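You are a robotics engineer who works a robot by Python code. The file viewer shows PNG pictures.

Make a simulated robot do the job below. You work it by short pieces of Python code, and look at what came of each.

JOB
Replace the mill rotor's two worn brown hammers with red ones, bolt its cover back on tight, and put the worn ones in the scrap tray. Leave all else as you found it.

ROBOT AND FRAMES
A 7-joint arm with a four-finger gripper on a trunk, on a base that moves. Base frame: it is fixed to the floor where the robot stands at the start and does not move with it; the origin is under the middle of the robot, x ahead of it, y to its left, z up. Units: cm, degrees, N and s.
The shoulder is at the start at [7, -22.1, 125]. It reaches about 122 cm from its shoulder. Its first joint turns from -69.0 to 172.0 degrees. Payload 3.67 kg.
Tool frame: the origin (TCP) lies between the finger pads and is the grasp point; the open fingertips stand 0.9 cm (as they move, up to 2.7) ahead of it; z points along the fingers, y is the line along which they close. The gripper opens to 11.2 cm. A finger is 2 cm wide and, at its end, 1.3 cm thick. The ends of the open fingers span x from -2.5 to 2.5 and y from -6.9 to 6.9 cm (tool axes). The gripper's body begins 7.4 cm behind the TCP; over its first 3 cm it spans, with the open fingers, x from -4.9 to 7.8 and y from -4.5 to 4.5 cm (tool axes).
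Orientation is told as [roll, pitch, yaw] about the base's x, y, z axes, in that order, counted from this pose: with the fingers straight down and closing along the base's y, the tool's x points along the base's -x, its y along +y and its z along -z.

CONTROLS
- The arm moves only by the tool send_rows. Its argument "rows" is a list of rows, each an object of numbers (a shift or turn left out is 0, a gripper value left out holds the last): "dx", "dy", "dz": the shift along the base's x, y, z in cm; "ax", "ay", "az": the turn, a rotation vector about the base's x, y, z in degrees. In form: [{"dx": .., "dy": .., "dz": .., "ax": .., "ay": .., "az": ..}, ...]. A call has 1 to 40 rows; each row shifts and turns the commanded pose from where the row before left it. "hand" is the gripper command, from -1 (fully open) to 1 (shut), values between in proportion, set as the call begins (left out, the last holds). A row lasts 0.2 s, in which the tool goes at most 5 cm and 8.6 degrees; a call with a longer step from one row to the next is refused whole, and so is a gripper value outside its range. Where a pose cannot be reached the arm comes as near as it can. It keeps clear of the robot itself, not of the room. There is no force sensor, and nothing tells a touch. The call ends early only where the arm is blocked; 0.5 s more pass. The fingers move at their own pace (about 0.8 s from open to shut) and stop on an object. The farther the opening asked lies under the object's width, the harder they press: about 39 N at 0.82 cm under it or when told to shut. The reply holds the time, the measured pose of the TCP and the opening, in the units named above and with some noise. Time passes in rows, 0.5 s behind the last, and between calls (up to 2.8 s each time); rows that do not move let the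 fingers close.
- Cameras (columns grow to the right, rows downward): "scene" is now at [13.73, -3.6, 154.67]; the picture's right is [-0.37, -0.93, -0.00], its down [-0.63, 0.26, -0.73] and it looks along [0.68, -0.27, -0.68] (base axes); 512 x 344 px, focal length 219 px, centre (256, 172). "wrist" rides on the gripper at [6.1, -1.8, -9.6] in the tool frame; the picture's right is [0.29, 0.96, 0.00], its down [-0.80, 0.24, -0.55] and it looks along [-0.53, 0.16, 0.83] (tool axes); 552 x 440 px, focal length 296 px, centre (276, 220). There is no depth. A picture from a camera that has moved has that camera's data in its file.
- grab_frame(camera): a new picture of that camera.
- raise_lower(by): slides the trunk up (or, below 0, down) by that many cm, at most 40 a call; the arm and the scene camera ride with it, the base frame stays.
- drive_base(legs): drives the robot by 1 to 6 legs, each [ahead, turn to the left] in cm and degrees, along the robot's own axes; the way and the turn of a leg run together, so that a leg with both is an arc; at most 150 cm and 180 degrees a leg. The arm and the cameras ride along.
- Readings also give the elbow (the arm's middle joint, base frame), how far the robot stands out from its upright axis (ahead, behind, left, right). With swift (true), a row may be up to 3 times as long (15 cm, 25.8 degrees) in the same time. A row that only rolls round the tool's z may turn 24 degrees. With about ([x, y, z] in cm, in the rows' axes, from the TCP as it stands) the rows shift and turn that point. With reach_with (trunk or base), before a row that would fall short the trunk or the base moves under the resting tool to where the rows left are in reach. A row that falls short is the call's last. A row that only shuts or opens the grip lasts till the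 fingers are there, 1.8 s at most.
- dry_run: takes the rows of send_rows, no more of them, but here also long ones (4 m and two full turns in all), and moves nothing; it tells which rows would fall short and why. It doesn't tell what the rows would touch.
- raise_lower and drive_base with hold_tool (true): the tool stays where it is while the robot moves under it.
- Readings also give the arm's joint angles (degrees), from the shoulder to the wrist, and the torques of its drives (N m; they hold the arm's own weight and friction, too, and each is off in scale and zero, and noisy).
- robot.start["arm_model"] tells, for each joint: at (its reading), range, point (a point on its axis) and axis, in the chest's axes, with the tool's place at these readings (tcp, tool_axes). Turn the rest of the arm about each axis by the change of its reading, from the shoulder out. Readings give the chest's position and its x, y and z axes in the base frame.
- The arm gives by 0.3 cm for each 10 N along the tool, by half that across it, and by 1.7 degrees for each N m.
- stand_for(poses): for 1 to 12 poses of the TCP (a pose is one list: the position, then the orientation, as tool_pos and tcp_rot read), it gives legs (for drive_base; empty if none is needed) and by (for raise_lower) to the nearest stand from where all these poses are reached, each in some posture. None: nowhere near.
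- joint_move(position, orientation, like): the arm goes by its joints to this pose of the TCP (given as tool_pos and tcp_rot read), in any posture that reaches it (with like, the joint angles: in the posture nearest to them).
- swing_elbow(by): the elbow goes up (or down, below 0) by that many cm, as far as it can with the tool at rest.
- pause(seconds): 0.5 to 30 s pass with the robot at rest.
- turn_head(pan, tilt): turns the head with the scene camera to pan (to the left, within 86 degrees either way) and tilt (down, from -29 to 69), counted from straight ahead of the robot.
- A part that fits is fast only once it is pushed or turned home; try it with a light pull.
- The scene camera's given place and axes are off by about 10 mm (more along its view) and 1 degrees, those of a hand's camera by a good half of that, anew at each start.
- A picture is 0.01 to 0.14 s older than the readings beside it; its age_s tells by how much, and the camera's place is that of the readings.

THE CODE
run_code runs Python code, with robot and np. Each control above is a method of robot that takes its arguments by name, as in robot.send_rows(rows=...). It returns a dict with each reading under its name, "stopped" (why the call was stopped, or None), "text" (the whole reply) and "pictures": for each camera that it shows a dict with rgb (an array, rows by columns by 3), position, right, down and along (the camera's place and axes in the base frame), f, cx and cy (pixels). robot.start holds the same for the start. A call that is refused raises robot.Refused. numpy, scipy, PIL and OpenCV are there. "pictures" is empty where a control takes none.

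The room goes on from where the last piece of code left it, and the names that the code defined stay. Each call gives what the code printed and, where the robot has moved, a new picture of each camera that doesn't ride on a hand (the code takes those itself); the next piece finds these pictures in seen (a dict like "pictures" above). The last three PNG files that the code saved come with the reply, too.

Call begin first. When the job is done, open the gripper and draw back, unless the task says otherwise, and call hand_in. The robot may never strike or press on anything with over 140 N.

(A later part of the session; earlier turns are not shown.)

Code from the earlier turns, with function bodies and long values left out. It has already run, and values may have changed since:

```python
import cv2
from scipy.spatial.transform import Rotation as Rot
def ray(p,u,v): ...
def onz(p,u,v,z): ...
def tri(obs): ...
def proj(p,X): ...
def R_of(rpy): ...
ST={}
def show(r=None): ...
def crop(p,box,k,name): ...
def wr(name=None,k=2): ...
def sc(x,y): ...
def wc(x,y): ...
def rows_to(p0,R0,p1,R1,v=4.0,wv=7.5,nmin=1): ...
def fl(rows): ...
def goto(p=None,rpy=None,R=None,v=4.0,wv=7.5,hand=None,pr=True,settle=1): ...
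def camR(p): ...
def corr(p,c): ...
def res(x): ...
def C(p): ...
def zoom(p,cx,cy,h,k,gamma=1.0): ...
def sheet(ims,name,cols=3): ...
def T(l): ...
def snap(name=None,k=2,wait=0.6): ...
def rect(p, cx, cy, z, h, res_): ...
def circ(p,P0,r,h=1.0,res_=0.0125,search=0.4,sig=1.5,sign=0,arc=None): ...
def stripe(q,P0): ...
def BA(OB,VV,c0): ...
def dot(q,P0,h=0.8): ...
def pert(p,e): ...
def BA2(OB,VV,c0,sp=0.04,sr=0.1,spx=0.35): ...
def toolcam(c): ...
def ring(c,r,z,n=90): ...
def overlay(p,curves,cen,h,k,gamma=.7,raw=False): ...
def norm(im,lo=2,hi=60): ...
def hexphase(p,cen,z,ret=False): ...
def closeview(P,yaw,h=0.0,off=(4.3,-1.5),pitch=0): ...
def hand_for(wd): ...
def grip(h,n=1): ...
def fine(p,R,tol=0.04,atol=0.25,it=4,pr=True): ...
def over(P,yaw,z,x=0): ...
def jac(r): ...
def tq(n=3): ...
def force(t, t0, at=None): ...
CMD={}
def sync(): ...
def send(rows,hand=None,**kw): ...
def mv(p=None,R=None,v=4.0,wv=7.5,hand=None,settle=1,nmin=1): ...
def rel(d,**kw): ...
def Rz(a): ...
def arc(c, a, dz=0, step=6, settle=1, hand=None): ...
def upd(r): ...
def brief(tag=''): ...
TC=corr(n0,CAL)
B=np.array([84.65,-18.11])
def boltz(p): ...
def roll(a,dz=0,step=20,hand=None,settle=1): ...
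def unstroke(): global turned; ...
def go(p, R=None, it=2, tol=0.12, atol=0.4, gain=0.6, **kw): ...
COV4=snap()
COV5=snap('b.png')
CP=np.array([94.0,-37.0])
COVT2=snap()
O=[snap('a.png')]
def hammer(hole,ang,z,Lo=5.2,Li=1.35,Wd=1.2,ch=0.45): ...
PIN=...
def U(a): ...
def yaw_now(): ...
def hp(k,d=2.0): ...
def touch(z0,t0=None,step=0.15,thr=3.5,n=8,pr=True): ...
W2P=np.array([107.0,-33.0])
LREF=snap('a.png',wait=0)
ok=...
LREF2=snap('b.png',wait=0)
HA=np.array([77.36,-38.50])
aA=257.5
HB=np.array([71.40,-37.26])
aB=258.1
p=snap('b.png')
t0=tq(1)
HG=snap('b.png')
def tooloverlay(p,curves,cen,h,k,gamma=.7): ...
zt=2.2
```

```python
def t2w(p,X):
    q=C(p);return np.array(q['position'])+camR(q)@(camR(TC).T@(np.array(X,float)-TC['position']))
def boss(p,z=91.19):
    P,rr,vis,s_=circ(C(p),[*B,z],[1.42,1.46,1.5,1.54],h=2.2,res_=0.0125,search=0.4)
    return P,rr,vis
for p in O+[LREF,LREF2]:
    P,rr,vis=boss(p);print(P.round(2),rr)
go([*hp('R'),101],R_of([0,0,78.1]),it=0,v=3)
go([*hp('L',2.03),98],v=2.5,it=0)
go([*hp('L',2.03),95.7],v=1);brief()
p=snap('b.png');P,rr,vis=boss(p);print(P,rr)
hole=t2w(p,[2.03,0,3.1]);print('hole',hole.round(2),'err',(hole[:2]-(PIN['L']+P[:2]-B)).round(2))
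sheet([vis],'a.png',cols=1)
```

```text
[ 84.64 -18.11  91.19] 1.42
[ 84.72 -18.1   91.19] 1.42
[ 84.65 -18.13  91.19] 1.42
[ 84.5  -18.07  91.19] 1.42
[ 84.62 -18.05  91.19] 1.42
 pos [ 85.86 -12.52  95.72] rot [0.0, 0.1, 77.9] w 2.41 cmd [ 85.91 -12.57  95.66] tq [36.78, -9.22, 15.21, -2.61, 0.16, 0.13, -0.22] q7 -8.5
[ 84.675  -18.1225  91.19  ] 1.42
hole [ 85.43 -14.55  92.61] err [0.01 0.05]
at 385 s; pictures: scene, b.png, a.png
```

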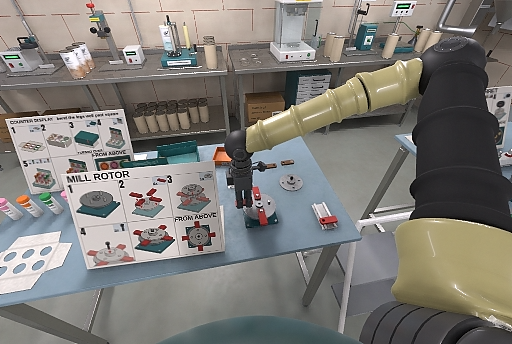

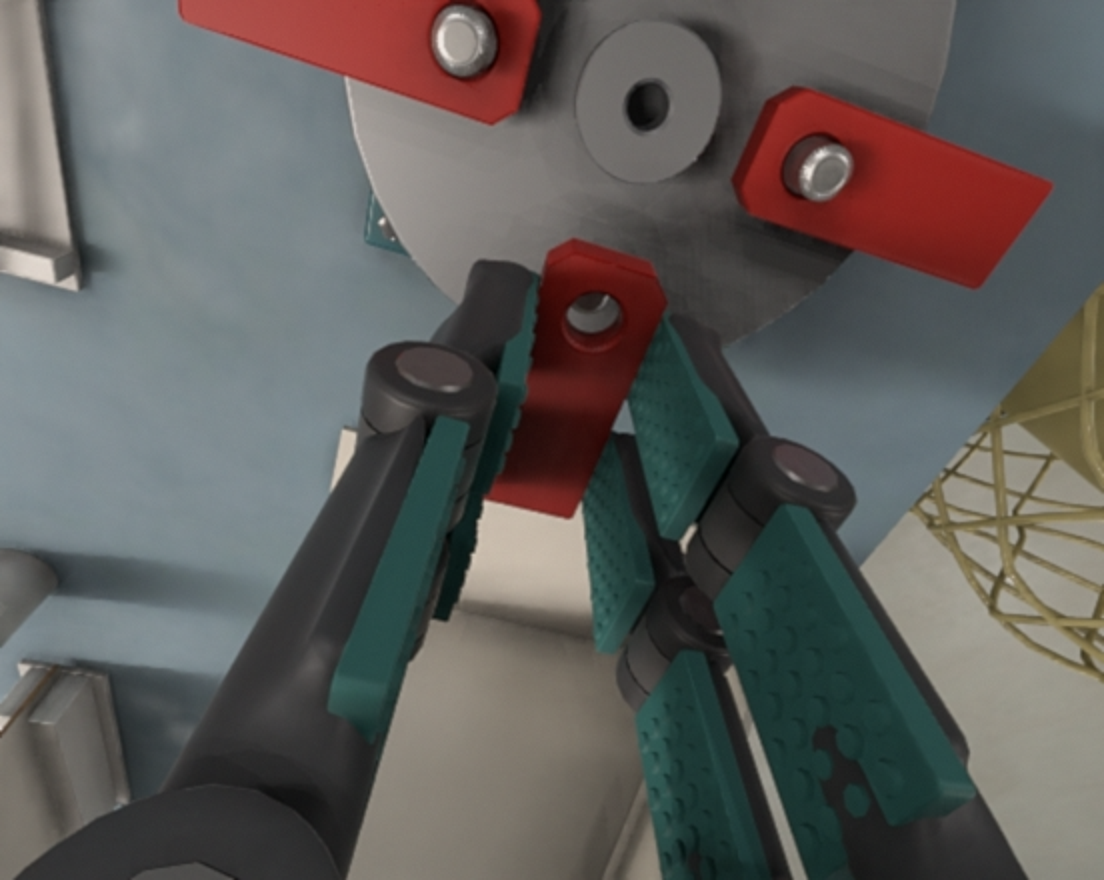

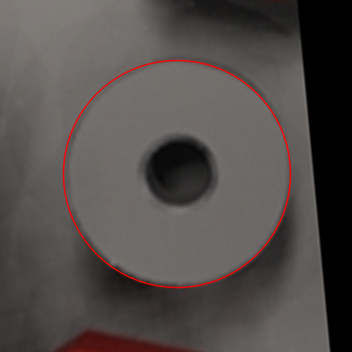

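```python
def descend(zend,step=0.3,thr=5,t0=None,zoomat=(296,160),name='a.png',h=45,k=3):
    t0=tq(2) if t0 is None else t0;ims=[];hit=False
    while CMD['p'][2]>zend+1e-6:
        rel([0,0,-min(step,CMD['p'][2]-zend)],settle=2);f=force(tq(1),t0);print(CMD['p'][2].round(2),ST['pos'].round(2),f)
        ims.append(zoom(wr(),*zoomat,h,k,.7))
        if f[2]>thr: hit=True;break
    sheet(ims,name,cols=5);return hit,t0
hit,t0=descend(93.2)
snap('b.png',wait=0)
```

```text
95.36 [ 85.8  -12.52  95.44] [-0.3 -0.5 -0.6]
95.06 [ 85.78 -12.56  95.19] [-0.3  0.1 -0.6]
94.76 [ 85.79 -12.57  94.8 ] [ 1.9 -0.6  0.1]
94.46 [ 85.84 -12.58  94.59] [-0.1 -0.2 -0.7]
94.16 [ 85.84 -12.64  94.24] [-0.1  1.3  0.8]
93.86 [ 85.88 -12.58  94.03] [-0.2 -0.1 -1. ]
93.56 [ 85.88 -12.38  93.67] [ 2.4 -0.3  0.1]
93.26 [ 85.77 -12.65  93.34] [ 3.1 -0.8  0.1]
93.2 [ 85.78 -12.62  93.34] [ 2.8 -2.2  2. ]
at 397 s; pictures: scene, a.png, b.png
```

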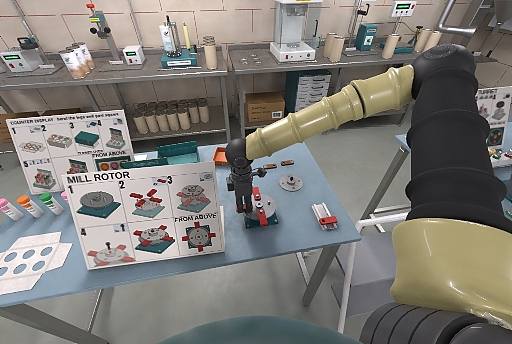

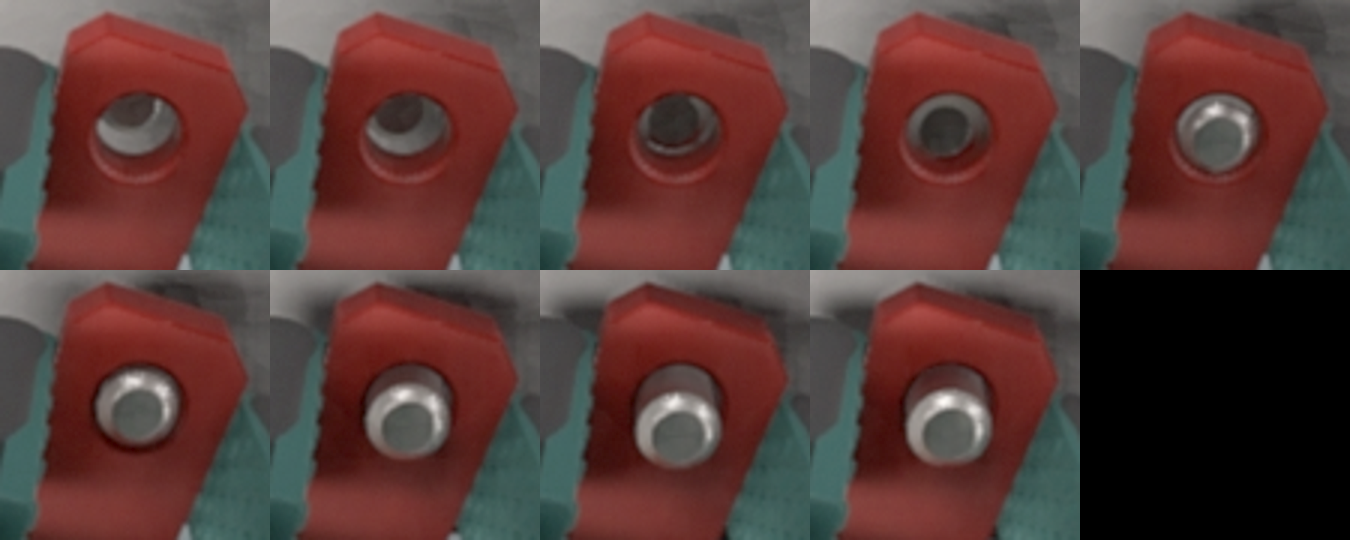

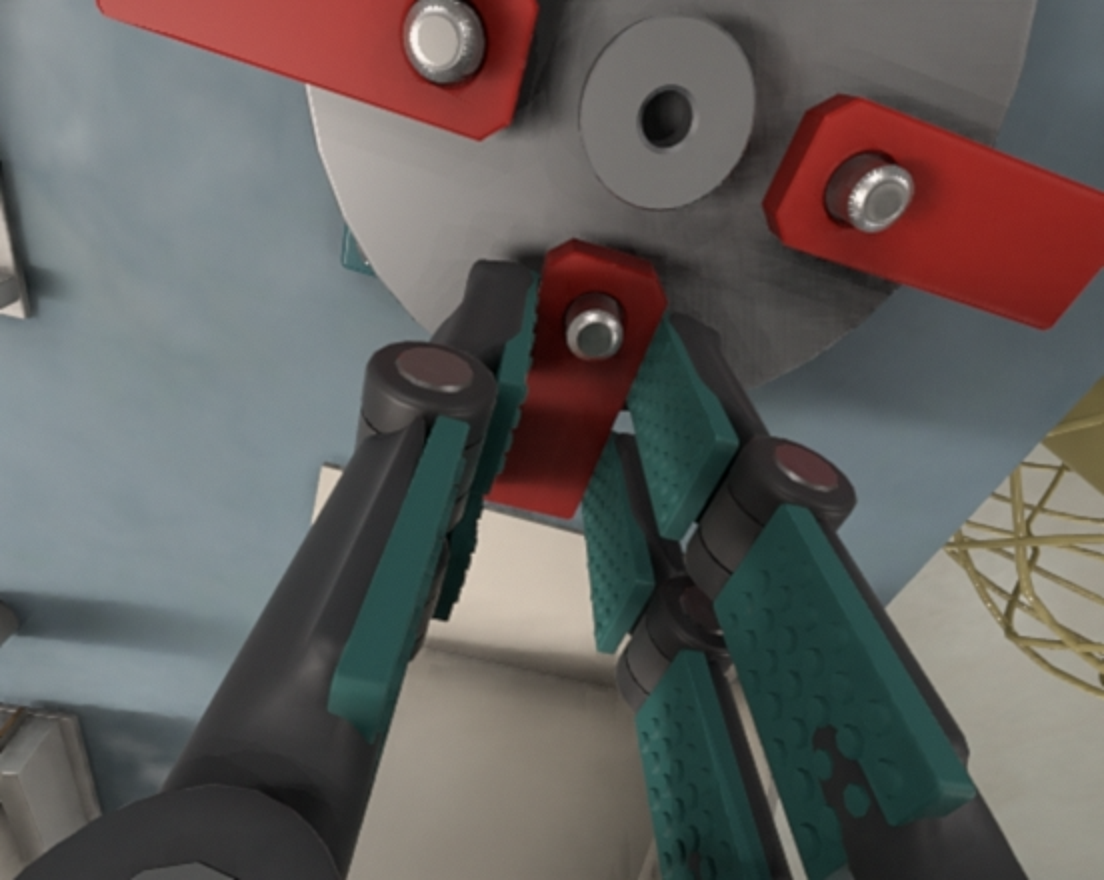

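```python
rel([0.08,-0.03,-0.12],settle=2);print(ST['pos'],force(tq(1),t0))
rel([0,0,0.15]);grip(hand_for(3.8),2);snap('a.png',wait=0)
rel([0,0,2.5],v=1);rel([0,0,5],v=2.5)
go([*hp('R'),101],it=0,v=3)
go([*(HB+2*U(aB)),101],R_of([0,0,aB-180]),it=0)
go([*(HB+2*U(aB)),91.5],v=2);brief()
p=snap()
sheet([overlay(p,[hammer(HB,aB,87.75,5.0,1.2),ring(HB,0.6,87.75)],[*(HB+2*U(aB)),87.6],100,4)],'b.png',cols=1)
```

```text
[ 85.78 -12.62  93.33] [ 0.1 -0.6  5.9]
 pos [ 71.04 -39.25  91.53] rot [0.2, 0.0, 78.0] w 3.75 cmd [ 71.11 -39.26  91.55] tq [12.87, -23.32, 14.33, 2.38, 0.25, 0.21, -0.11] q7 -37.4
at 408 s; pictures: scene, a.png, b.png
```

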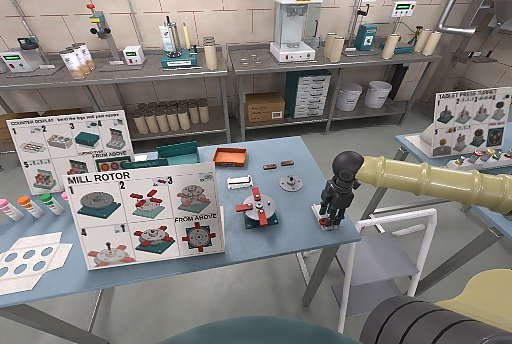

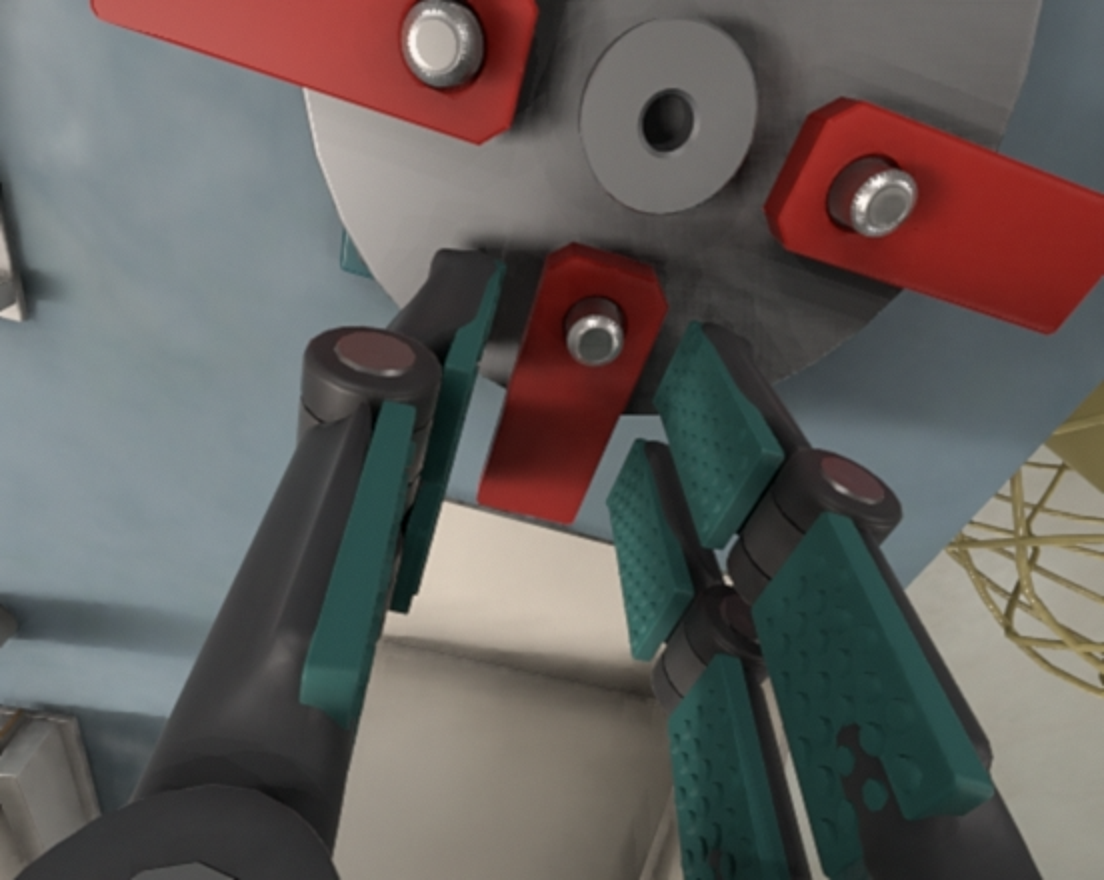

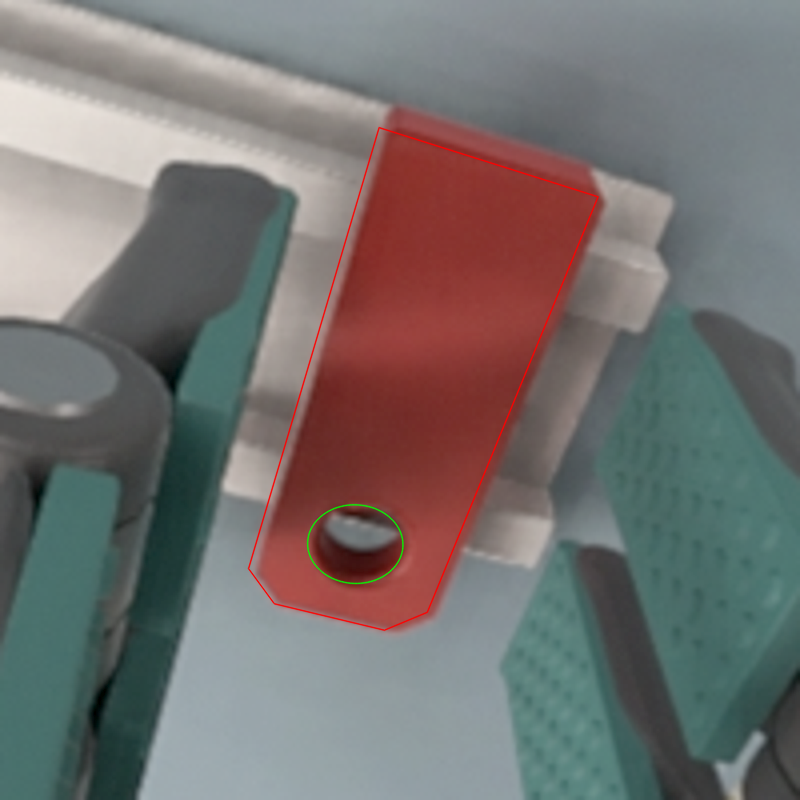

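```python
t0=tq(1);rel([-0.08,0.02,0]);rel([0,0,89.88-ST['pos'][2]],v=0.4,settle=2);brief();print(force(tq(1),t0))
grip(1,2);brief('shut');print(force(tq(1),t0))
rel([0,0,2],v=0.5);rel([0,0,9]);HG2=snap()
go([*hp('R'),101],R_of([0,0,78.1]),it=0,v=3)
go([*hp('R'),98],v=2.5,it=0)
go([*hp('R'),95.7],v=1);brief()
p=snap('b.png');P,rr,vis=boss(p);print(P,rr)
zt=2.13
sheet([tooloverlay(x,[hammer([-2,0],0,zt,5.0,1.2),ring([-2,0],0.6,zt)],[0,0,zt],80,5) for x in (HG2,p)],'a.png',cols=2);sheet([vis],'c.png',cols=1)
hole=t2w(p,[-2.0,0,2.93]);print('hole',hole.round(2),'err',(hole[:2]-(PIN['R']+P[:2]-B)).round(2))
```

```text
pos [ 70.98 -39.31  89.94] rot [0.2, 0.0, 78.0] w 3.75 cmd [ 71.03 -39.24  89.9 ] tq [12.8, -22.71, 14.67, 2.61, 0.17, 0.18, -0.16] q7 -37.2
[0.3 0.  0.9]
shut pos [ 70.94 -39.23  89.89] rot [0.2, 0.0, 78.0] w 2.42 cmd [ 71.03 -39.24  89.9 ] tq [12.42, -23.52, 14.27, 2.48, 0.48, 0.13, -0.15] q7 -37.2
[-0.1 -0.6  2. ]
 pos [ 83.59 -23.65  95.64] rot [0.2, 0.0, 78.0] w 2.42 cmd [ 83.66 -23.67  95.74] tq [30.16, -15.41, 14.79, -1.62, 0.38, 0.19, -0.15] q7 -19.2
[ 84.725  -17.8475  91.19  ] 1.42
hole [ 84.01 -21.54  92.78] err [ 0.03 -0.17]
at 423 s; pictures: scene, b.png, a.png, c.png
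```

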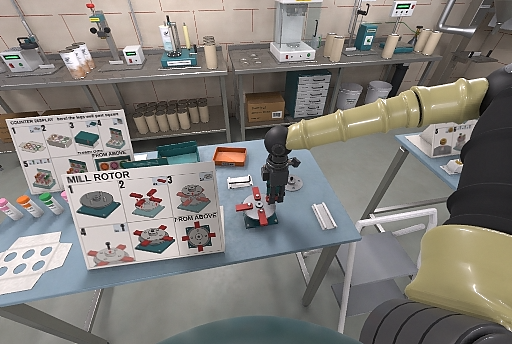

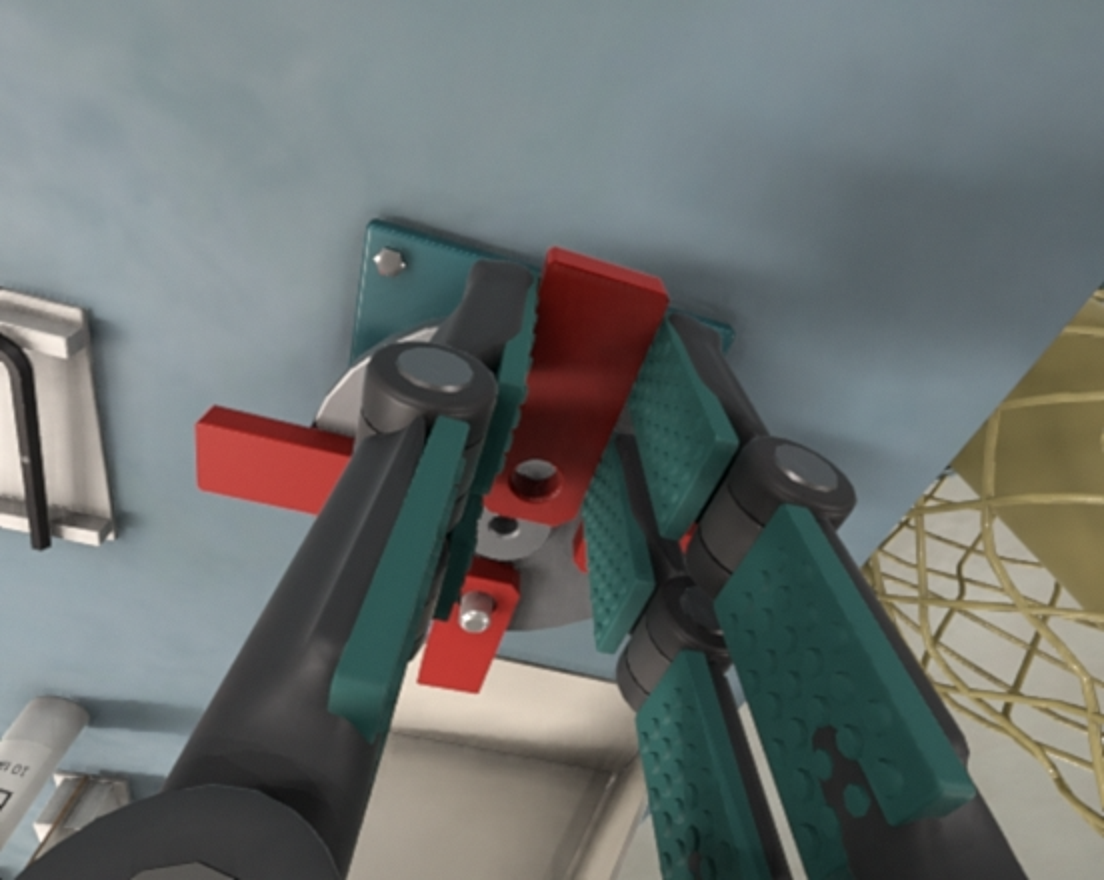

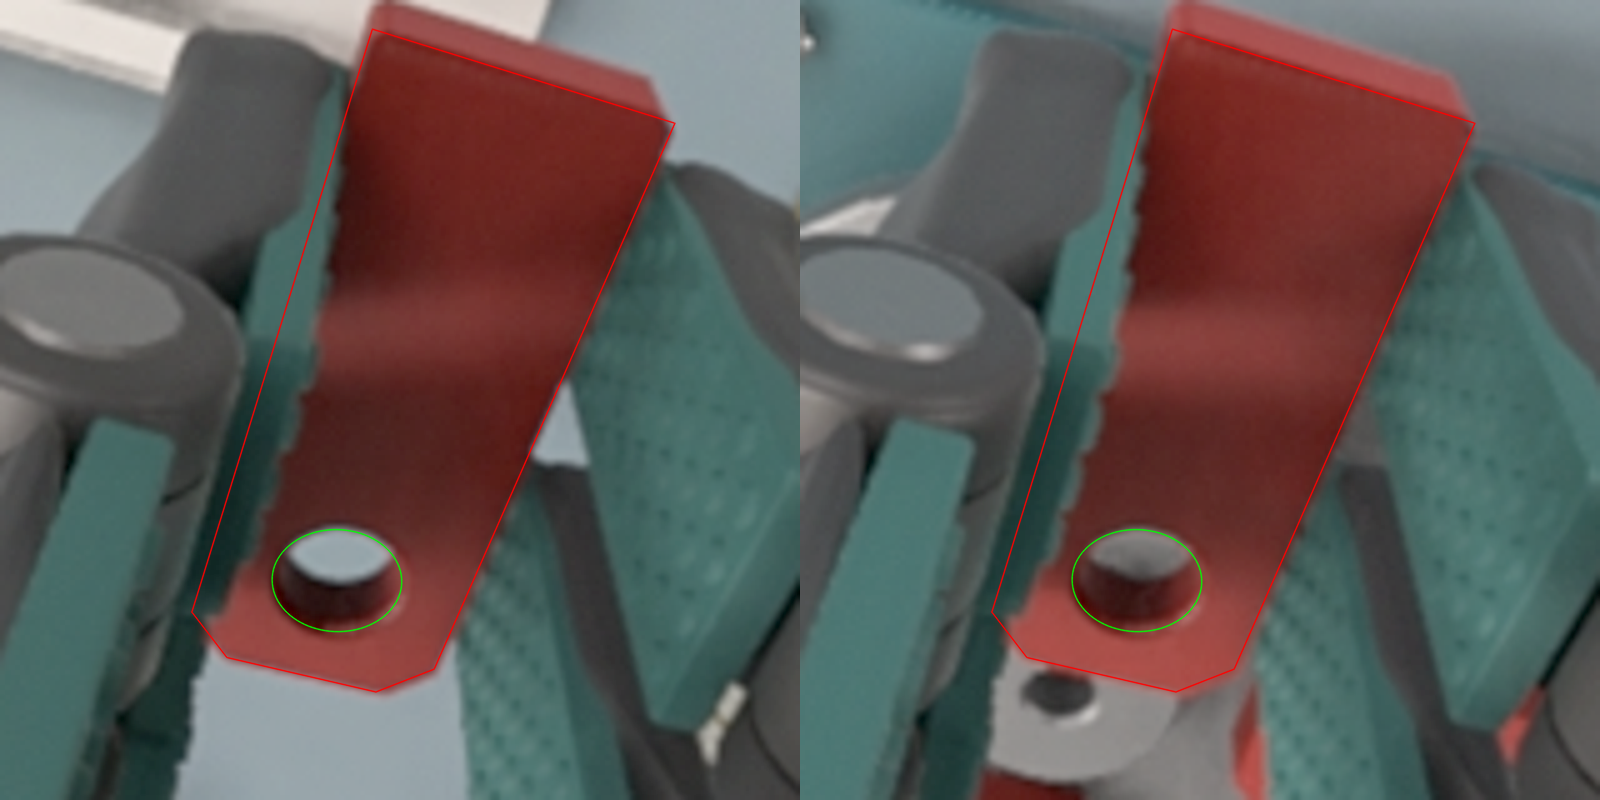

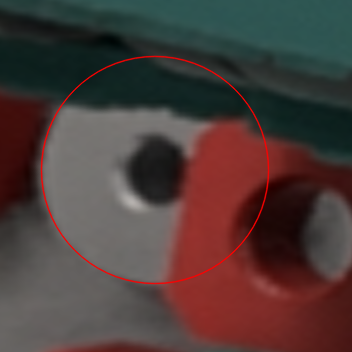

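```python
print(onz(C(p),*wc(475,621),92.1),PIN['L'],onz(C(O[0]),*wc(526,419),92.1))
rel([-0.02,0.08,0],settle=2)
hit,t0=descend(93.1,zoomat=(267,245),h=35,k=4)
snap('b.png',wait=0)
```

```text
[ 85.40197822 -14.55062707  92.1       ] [ 85.39233507 -14.58736765] [ 85.38513755 -14.66614298  92.1       ]
95.44 [ 83.57 -23.64  95.51] [-0.3 -0.2  0.4]
95.14 [ 83.52 -23.61  95.05] [-0.6  0.1  0.3]
94.84 [ 83.58 -23.49  94.94] [-0.4 -1.1  1. ]
94.54 [ 83.54 -23.52  94.58] [-0.7 -1.4 -0.4]
94.24 [ 83.55 -23.48  94.29] [ 0.1 -2.9 -0.2]
93.94 [ 83.61 -23.7   94.02] [-0.2 -0.4 -0.2]
93.64 [ 83.38 -23.54  93.6 ] [-0.5 -0.8 -0.8]
93.34 [ 83.52 -23.32  93.34] [-1.  -1.8 -0.3]
93.1 [ 83.5  -23.58  93.34] [-0.   0.4  5.4]
at 435 s; pictures: scene, a.png, b.png
```

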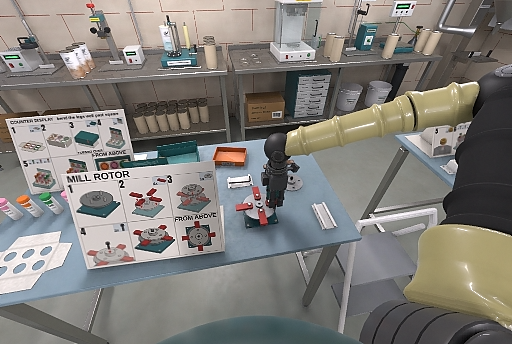

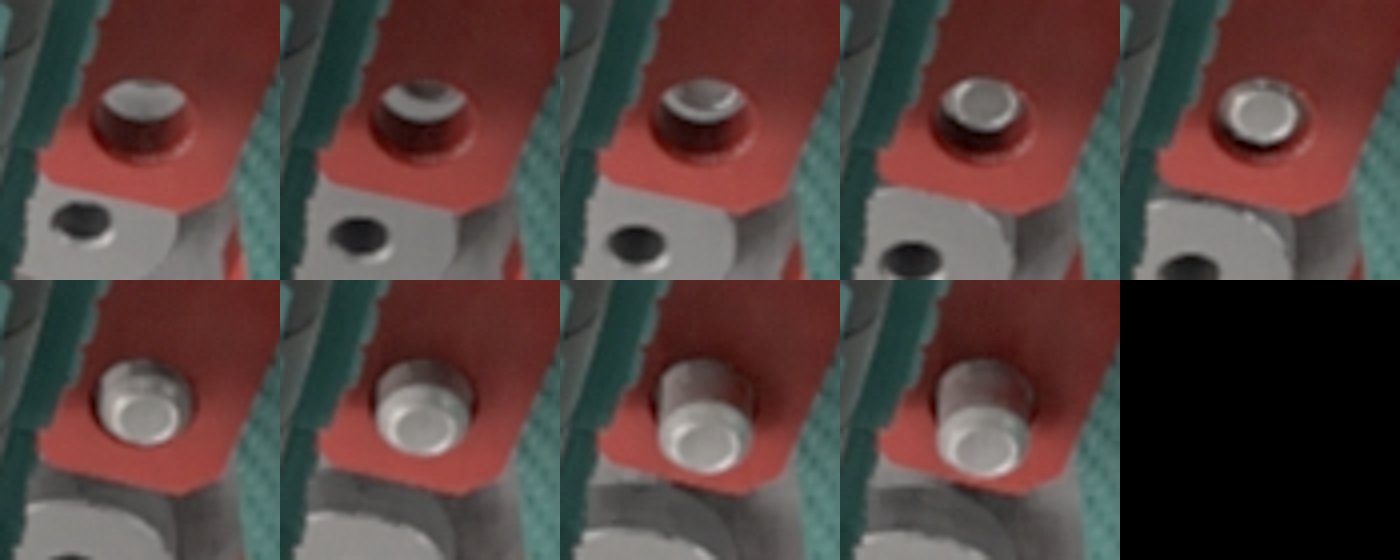

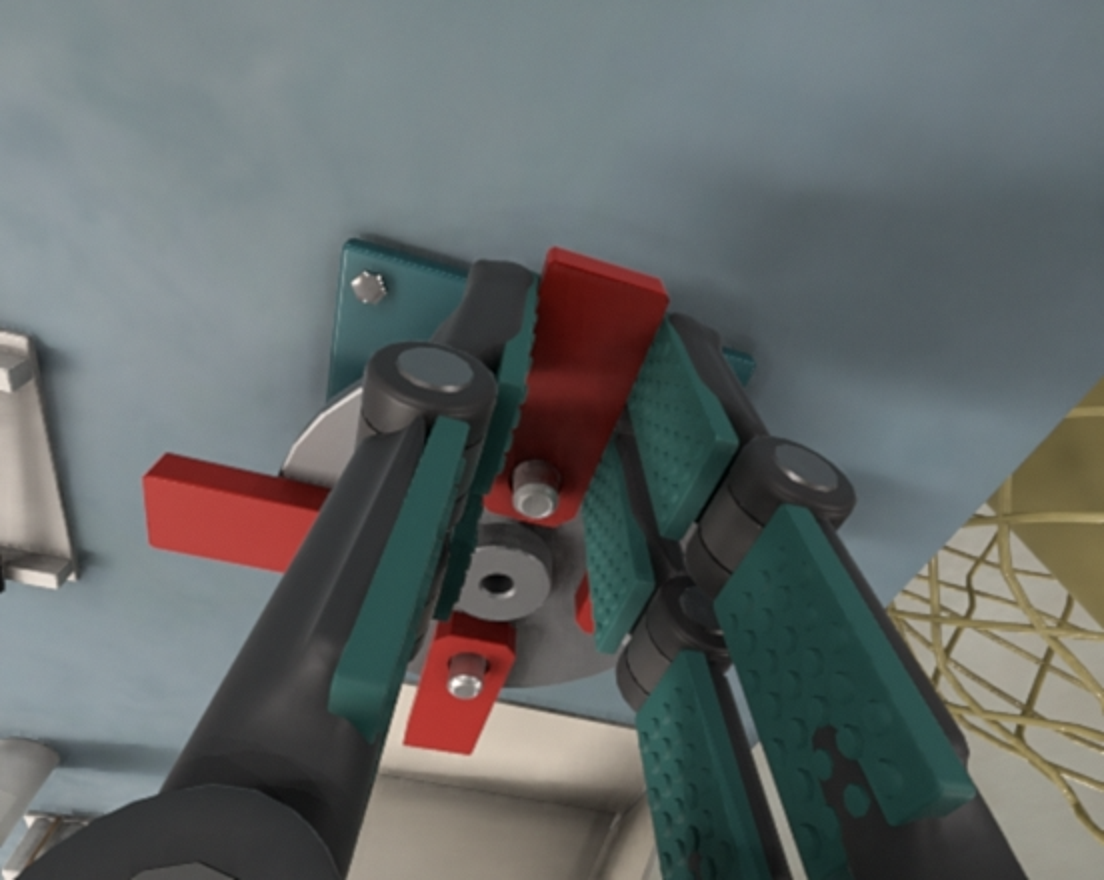

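```python
rel([0,0,0.15]);grip(hand_for(3.8),2)
rel([0,0,2.5],v=1);rel([0,0,5],v=2.5)
go([84.2,-20.5,104],it=0,hand=-1);O2=snap('a.png')
go([*CP,101],it=0,hand=hand_for(5.2))
go([93.98,-37.08,93],v=2);go([93.98,-37.08,90.3],v=1);brief()
t0=tq(1);rel([0,0,89.4-ST['pos'][2]],v=0.3,settle=2);brief();print(force(tq(1),t0))
p=snap('b.png')
sheet([zoom(x,281,175,125,3) for x in (p,COVT2)],'c.png',cols=2)
```

```text
pos [ 93.94 -37.12  90.32] rot [-0.2, 0.1, 78.5] w 5.2 cmd [ 94.07 -37.18  90.4 ] tq [32.96, -16.23, 15.91, -3.09, 0.2, 0.19, -0.15] q7 -40.8
 pos [ 94.02 -37.13  89.39] rot [-0.2, 0.1, 78.5] w 5.2 cmd [ 94.07 -37.18  89.48] tq [33.86, -15.31, 16.07, -3.07, 0.09, 0.31, -0.14] q7 -40.8
[ 0.5 -0.  -0.5]
at 451 s; pictures: scene, a.png, b.png, c.png
```

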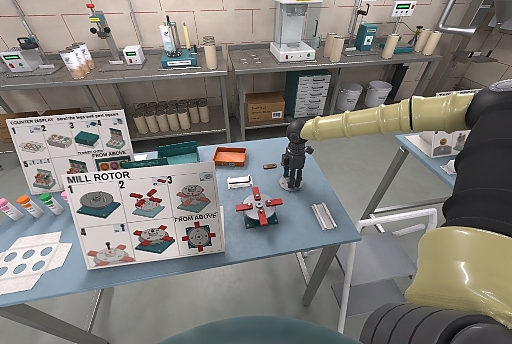

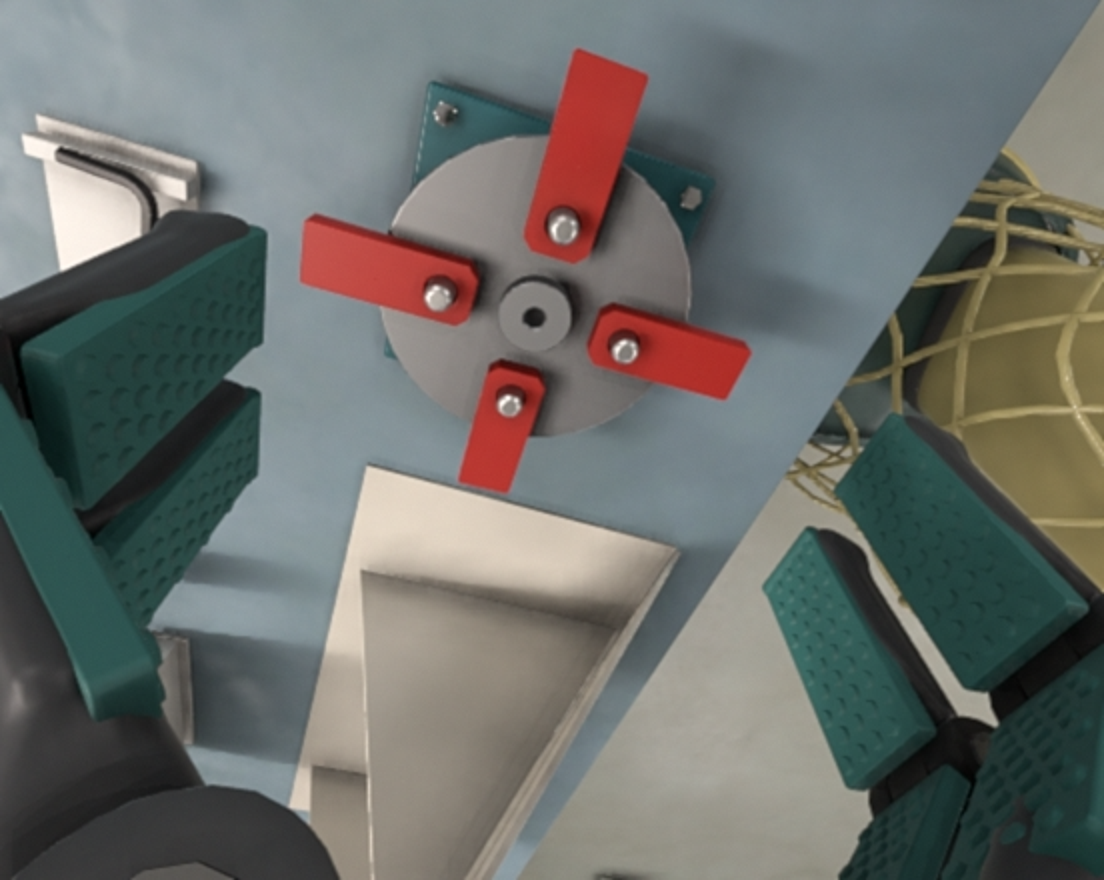

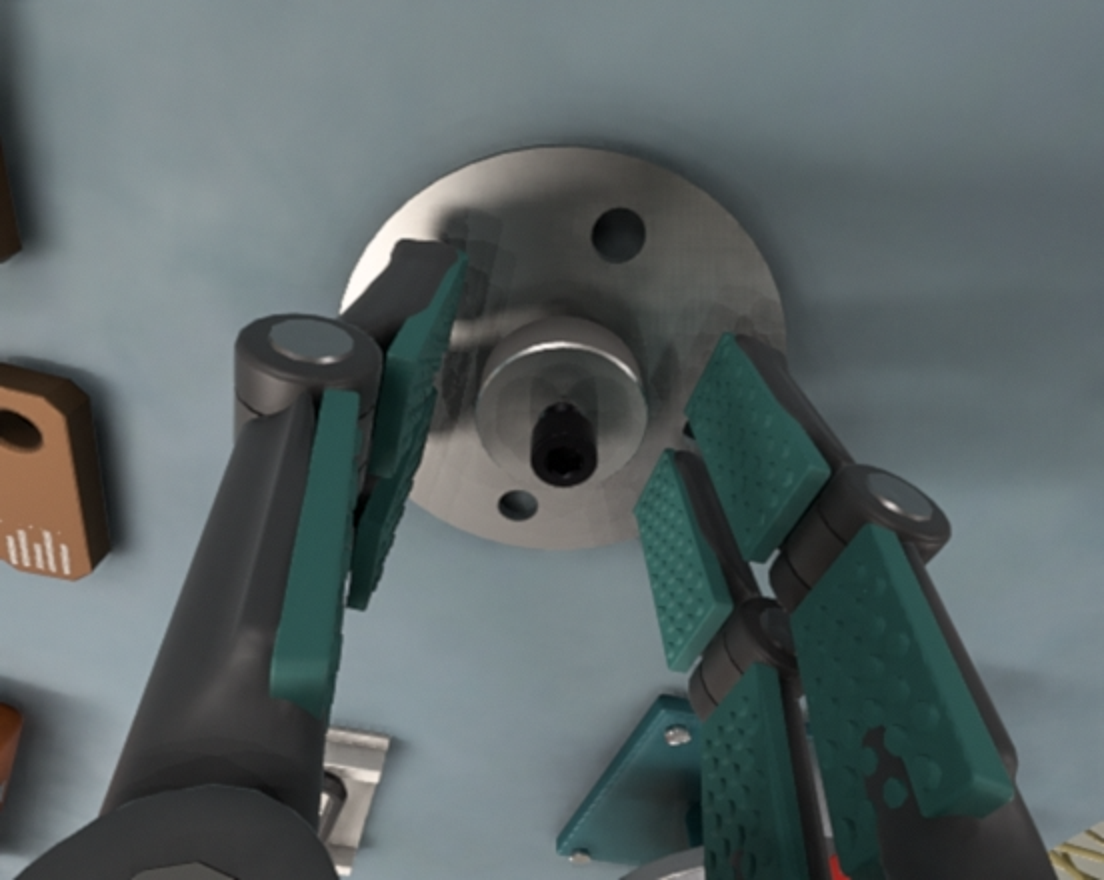

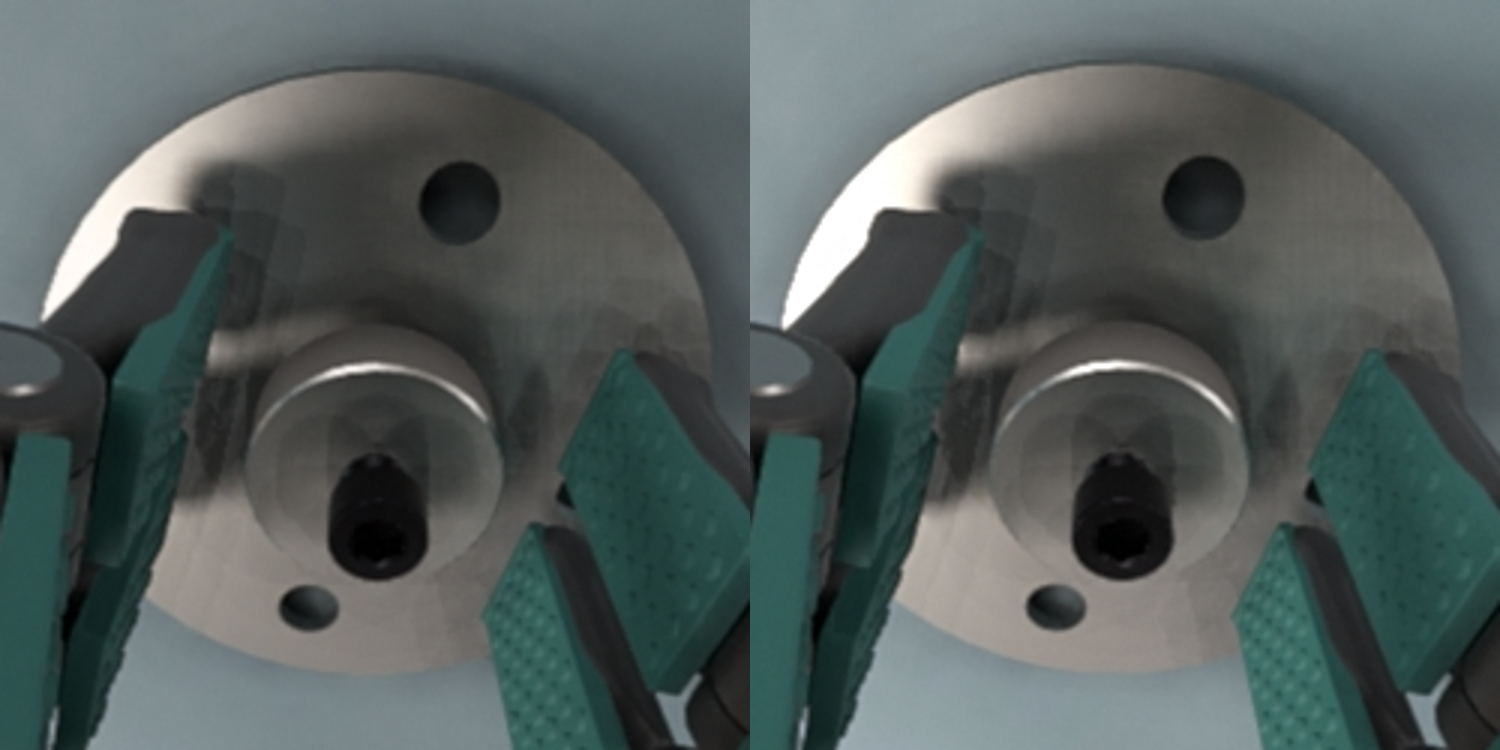

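```python
grip(1,2);brief('shut')
rel([0,0,1.5],v=0.4);rel([0,0,10],v=2)
go([*B,100.8],R_of([-0.1,-0.1,78.2]),v=2.5);brief()
go([*B,96.8],v=1);brief()
p=snap('b.png')
def holes(p):
    q=dict(TC);q['rgb']=p['rgb'];out=[]
    for x in (3.6,-3.6):
        P,rr,vis,s_=circ(q,[x,0,3.15],[0.52,0.55,0.58],h=1.0,search=0.3);out.append((P[:2].round(3),rr))
    return out
print(holes(p),holes(COV5),holes(COV4))
sheet([zoom(x,276,160,160,2.4) for x in (p,COV4)],'c.png',cols=2)
def shiftof(p,ref,pts,h=14):
    out=[]
    for (u,v) in pts:
        a=cv2.cvtColor(ref['rgb'],cv2.COLOR_RGB2GRAY).astype(np.float32)[v-h:v+h,u-h:u+h]
        b=cv2.cvtColor(p['rgb'],cv2.COLOR_RGB2GRAY).astype(np.float32)[max(v-h-10,0):v+h+10,u-h-10:u+h+10]
        a=cv2.resize(a,None,fx=5,fy=5,interpolation=cv2.INTER_CUBIC);b=cv2.resize(b,None,fx=5,fy=5,interpolation=cv2.INTER_CUBIC)
        m=cv2.matchTemplate(b,a,cv2.TM_CCOEFF_NORMED);_,mx,_,l=cv2.minMaxLoc(m)
        out.append((l[0]/5-10,l[1]/5-(v-h-max(v-h-10,0)),round(mx,2)))
    return out
```

```text
shut pos [ 94.01 -37.11  89.36] rot [-0.5, 0.2, 78.6] w 3.55 cmd [ 94.07 -37.18  89.48] tq [34.1, -14.86, 17.34, -2.65, 0.44, 0.1, -0.2] q7 -40.5
 pos [ 84.7  -18.02 100.96] rot [-0.2, -0.3, 78.0] w 3.55 cmd [ 84.66 -18.04 100.84] tq [33.85, -14.45, 16.67, -4.01, 0.23, 0.29, -0.21] q7 -14.9
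 pos [ 84.61 -18.17  96.8 ] rot [-0.6, -0.3, 78.5] w 3.55 cmd [ 84.65 -18.06  96.81] tq [34.65, -12.79, 16.16, -2.78, 0.18, 0.11, -0.2] q7 -13.5
[(array([3.488, 0.025]), np.float64(0.52)), (array([-3.812,  0.012]), np.float64(0.52))] [(array([3.625, 0.025]), np.float64(0.55)), (array([-3.625,  0.038]), np.float64(0.55))] [(array([3.662, 0.   ]), np.float64(0.52)), (array([-3.625,  0.038]), np.float64(0.52))]
at 463 s; pictures: scene, b.png, c.png
```

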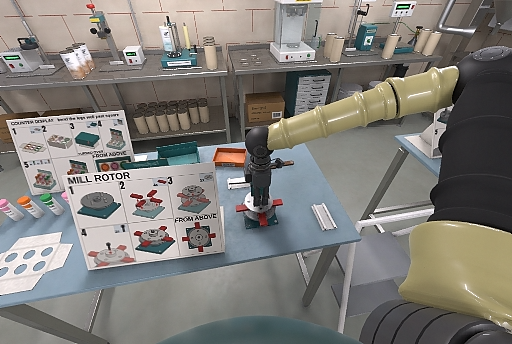

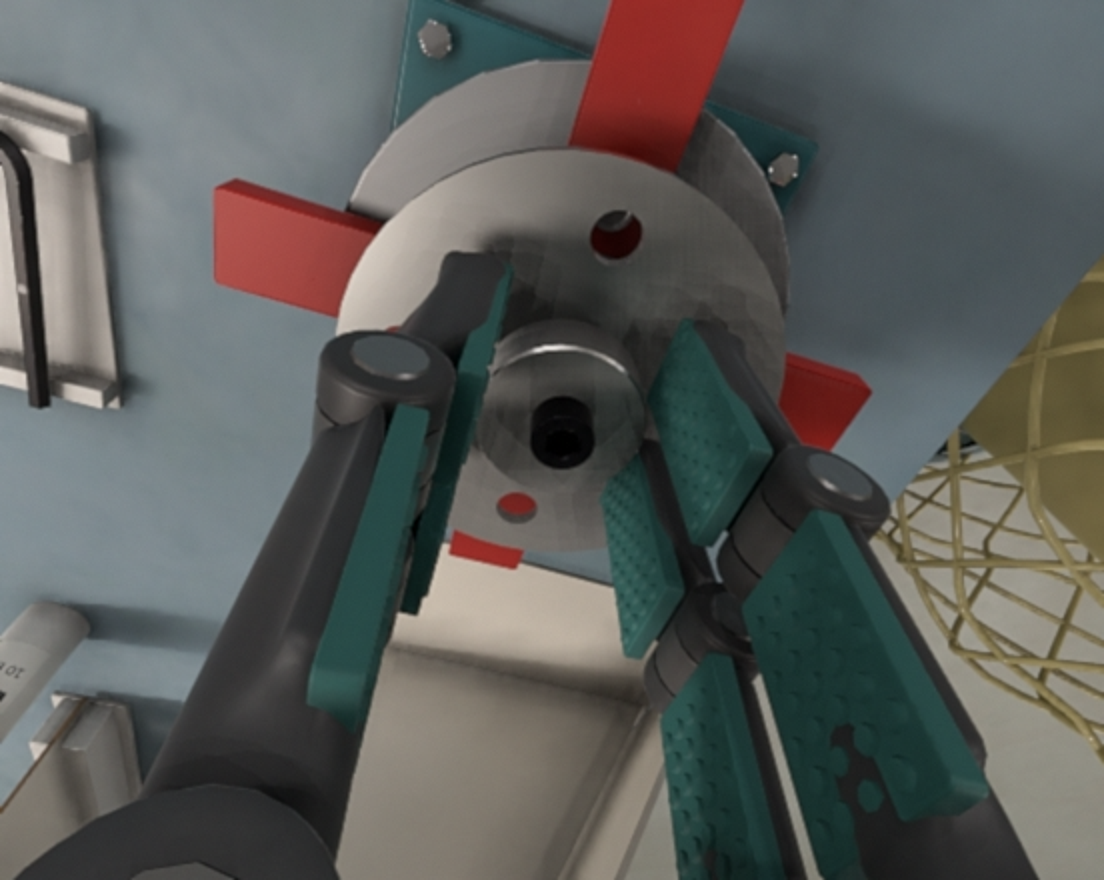

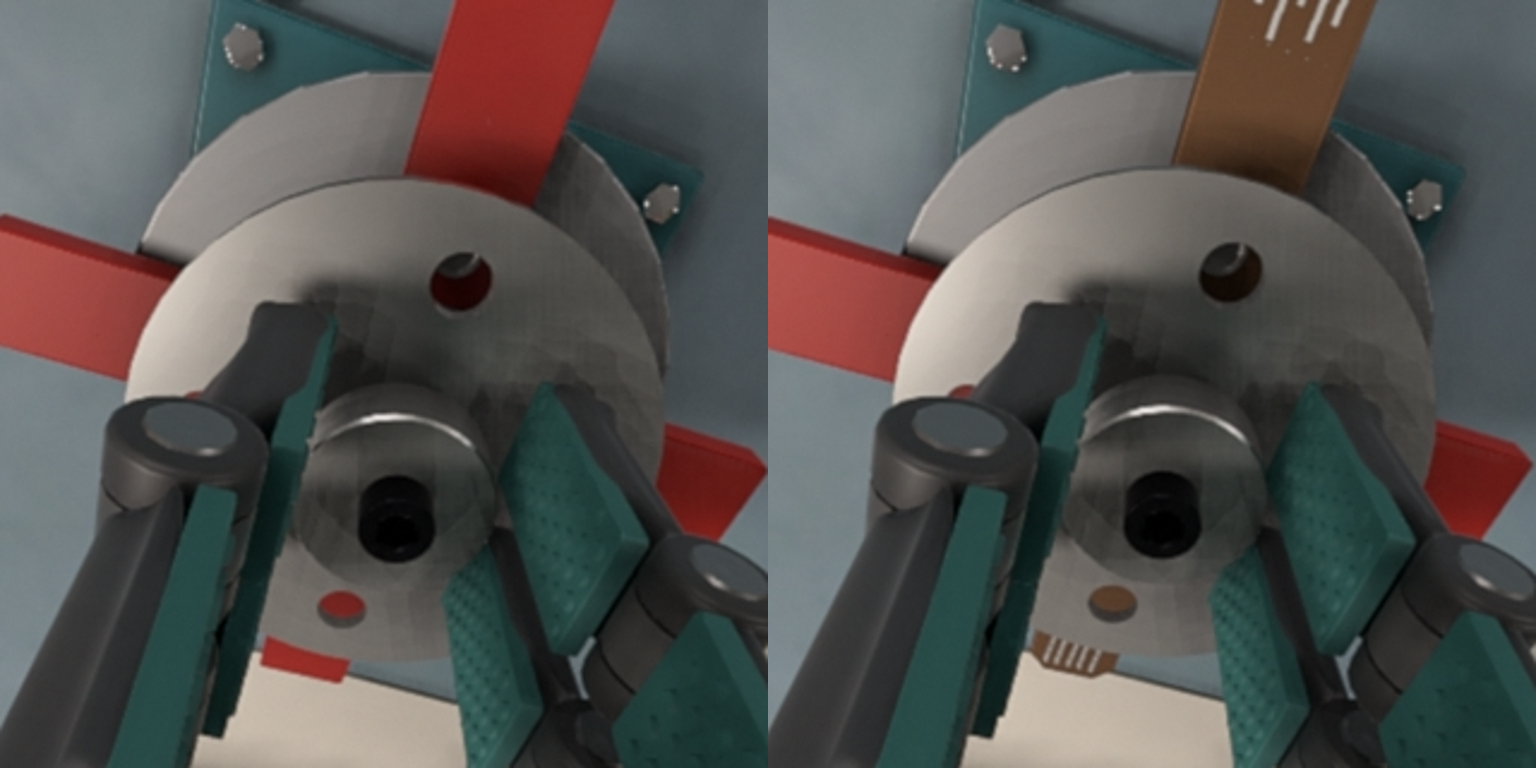

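```python
def offset_vs(p,ref,pts,zs):
    # how far the hand is from where it was in ref, tool axes, from fixed points at tool depths zs
    sh=shiftof(p,ref,pts);out=[]
    for (u,v),(du,dv,mx),z in zip(pts,sh,zs):
        out.append(-(onz(TC,u+du,v+dv,z)-onz(TC,u,v,z))[:2]);print((u,v),round(du,1),round(dv,1),mx,out[-1].round(2))
    return np.array(out)
o=offset_vs(p,COV4,[(112,96),(428,196),(112,138)],[5.6]*3)
d=np.array([0.16,0.01])-o.mean(0);print('move in tool xy',d)
dw=CMD['R']@np.array([*d,0]);print(dw)
mv(CMD['p']+[dw[0],dw[1],0],R=Rot.from_rotvec([0.25,0.1,-0.2],degrees=True).as_matrix()@CMD['R'],settle=3);brief()
hit,t0=descend(94.6,step=0.25,thr=6,zoomat=(290,170),h=75,k=2)
snap('b.png',wait=0)
```

```text
(112, 96) 1.2 -1.0 1.0 [-0.06 -0.05]
(428, 196) 1.4 2.4 1.0 [ 0.11 -0.16]
(112, 138) 0.8 -1.0 0.99 [-0.06 -0.04]
move in tool xy [0.16487232 0.093974  ]
[-0.1248554  -0.14290707 -0.00164026]
 pos [ 84.44 -18.1   96.76] rot [-0.7, -0.2, 77.9] w 3.55 cmd [ 84.53 -18.2   96.81] tq [34.54, -13.15, 16.45, -2.82, 0.09, 0.31, -0.17] q7 -13.0
96.56 [ 84.54 -18.08  96.54] [ 0.  -0.2  0.6]
96.31 [ 84.42 -18.01  96.31] [-0.3  0.  -0.2]
96.06 [ 84.42 -18.14  96.05] [-0.4 -0.1  1.3]
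95.81 [ 84.35 -18.13  95.84] [-0.1  0.  -0.5]
95.56 [ 84.57 -18.21  95.56] [ 2.3 -2.3  1.4]
95.31 [ 84.61 -18.2   95.53] [ 1.9 -3.7  6.4]
at 472 s; pictures: scene, a.png, b.png
```

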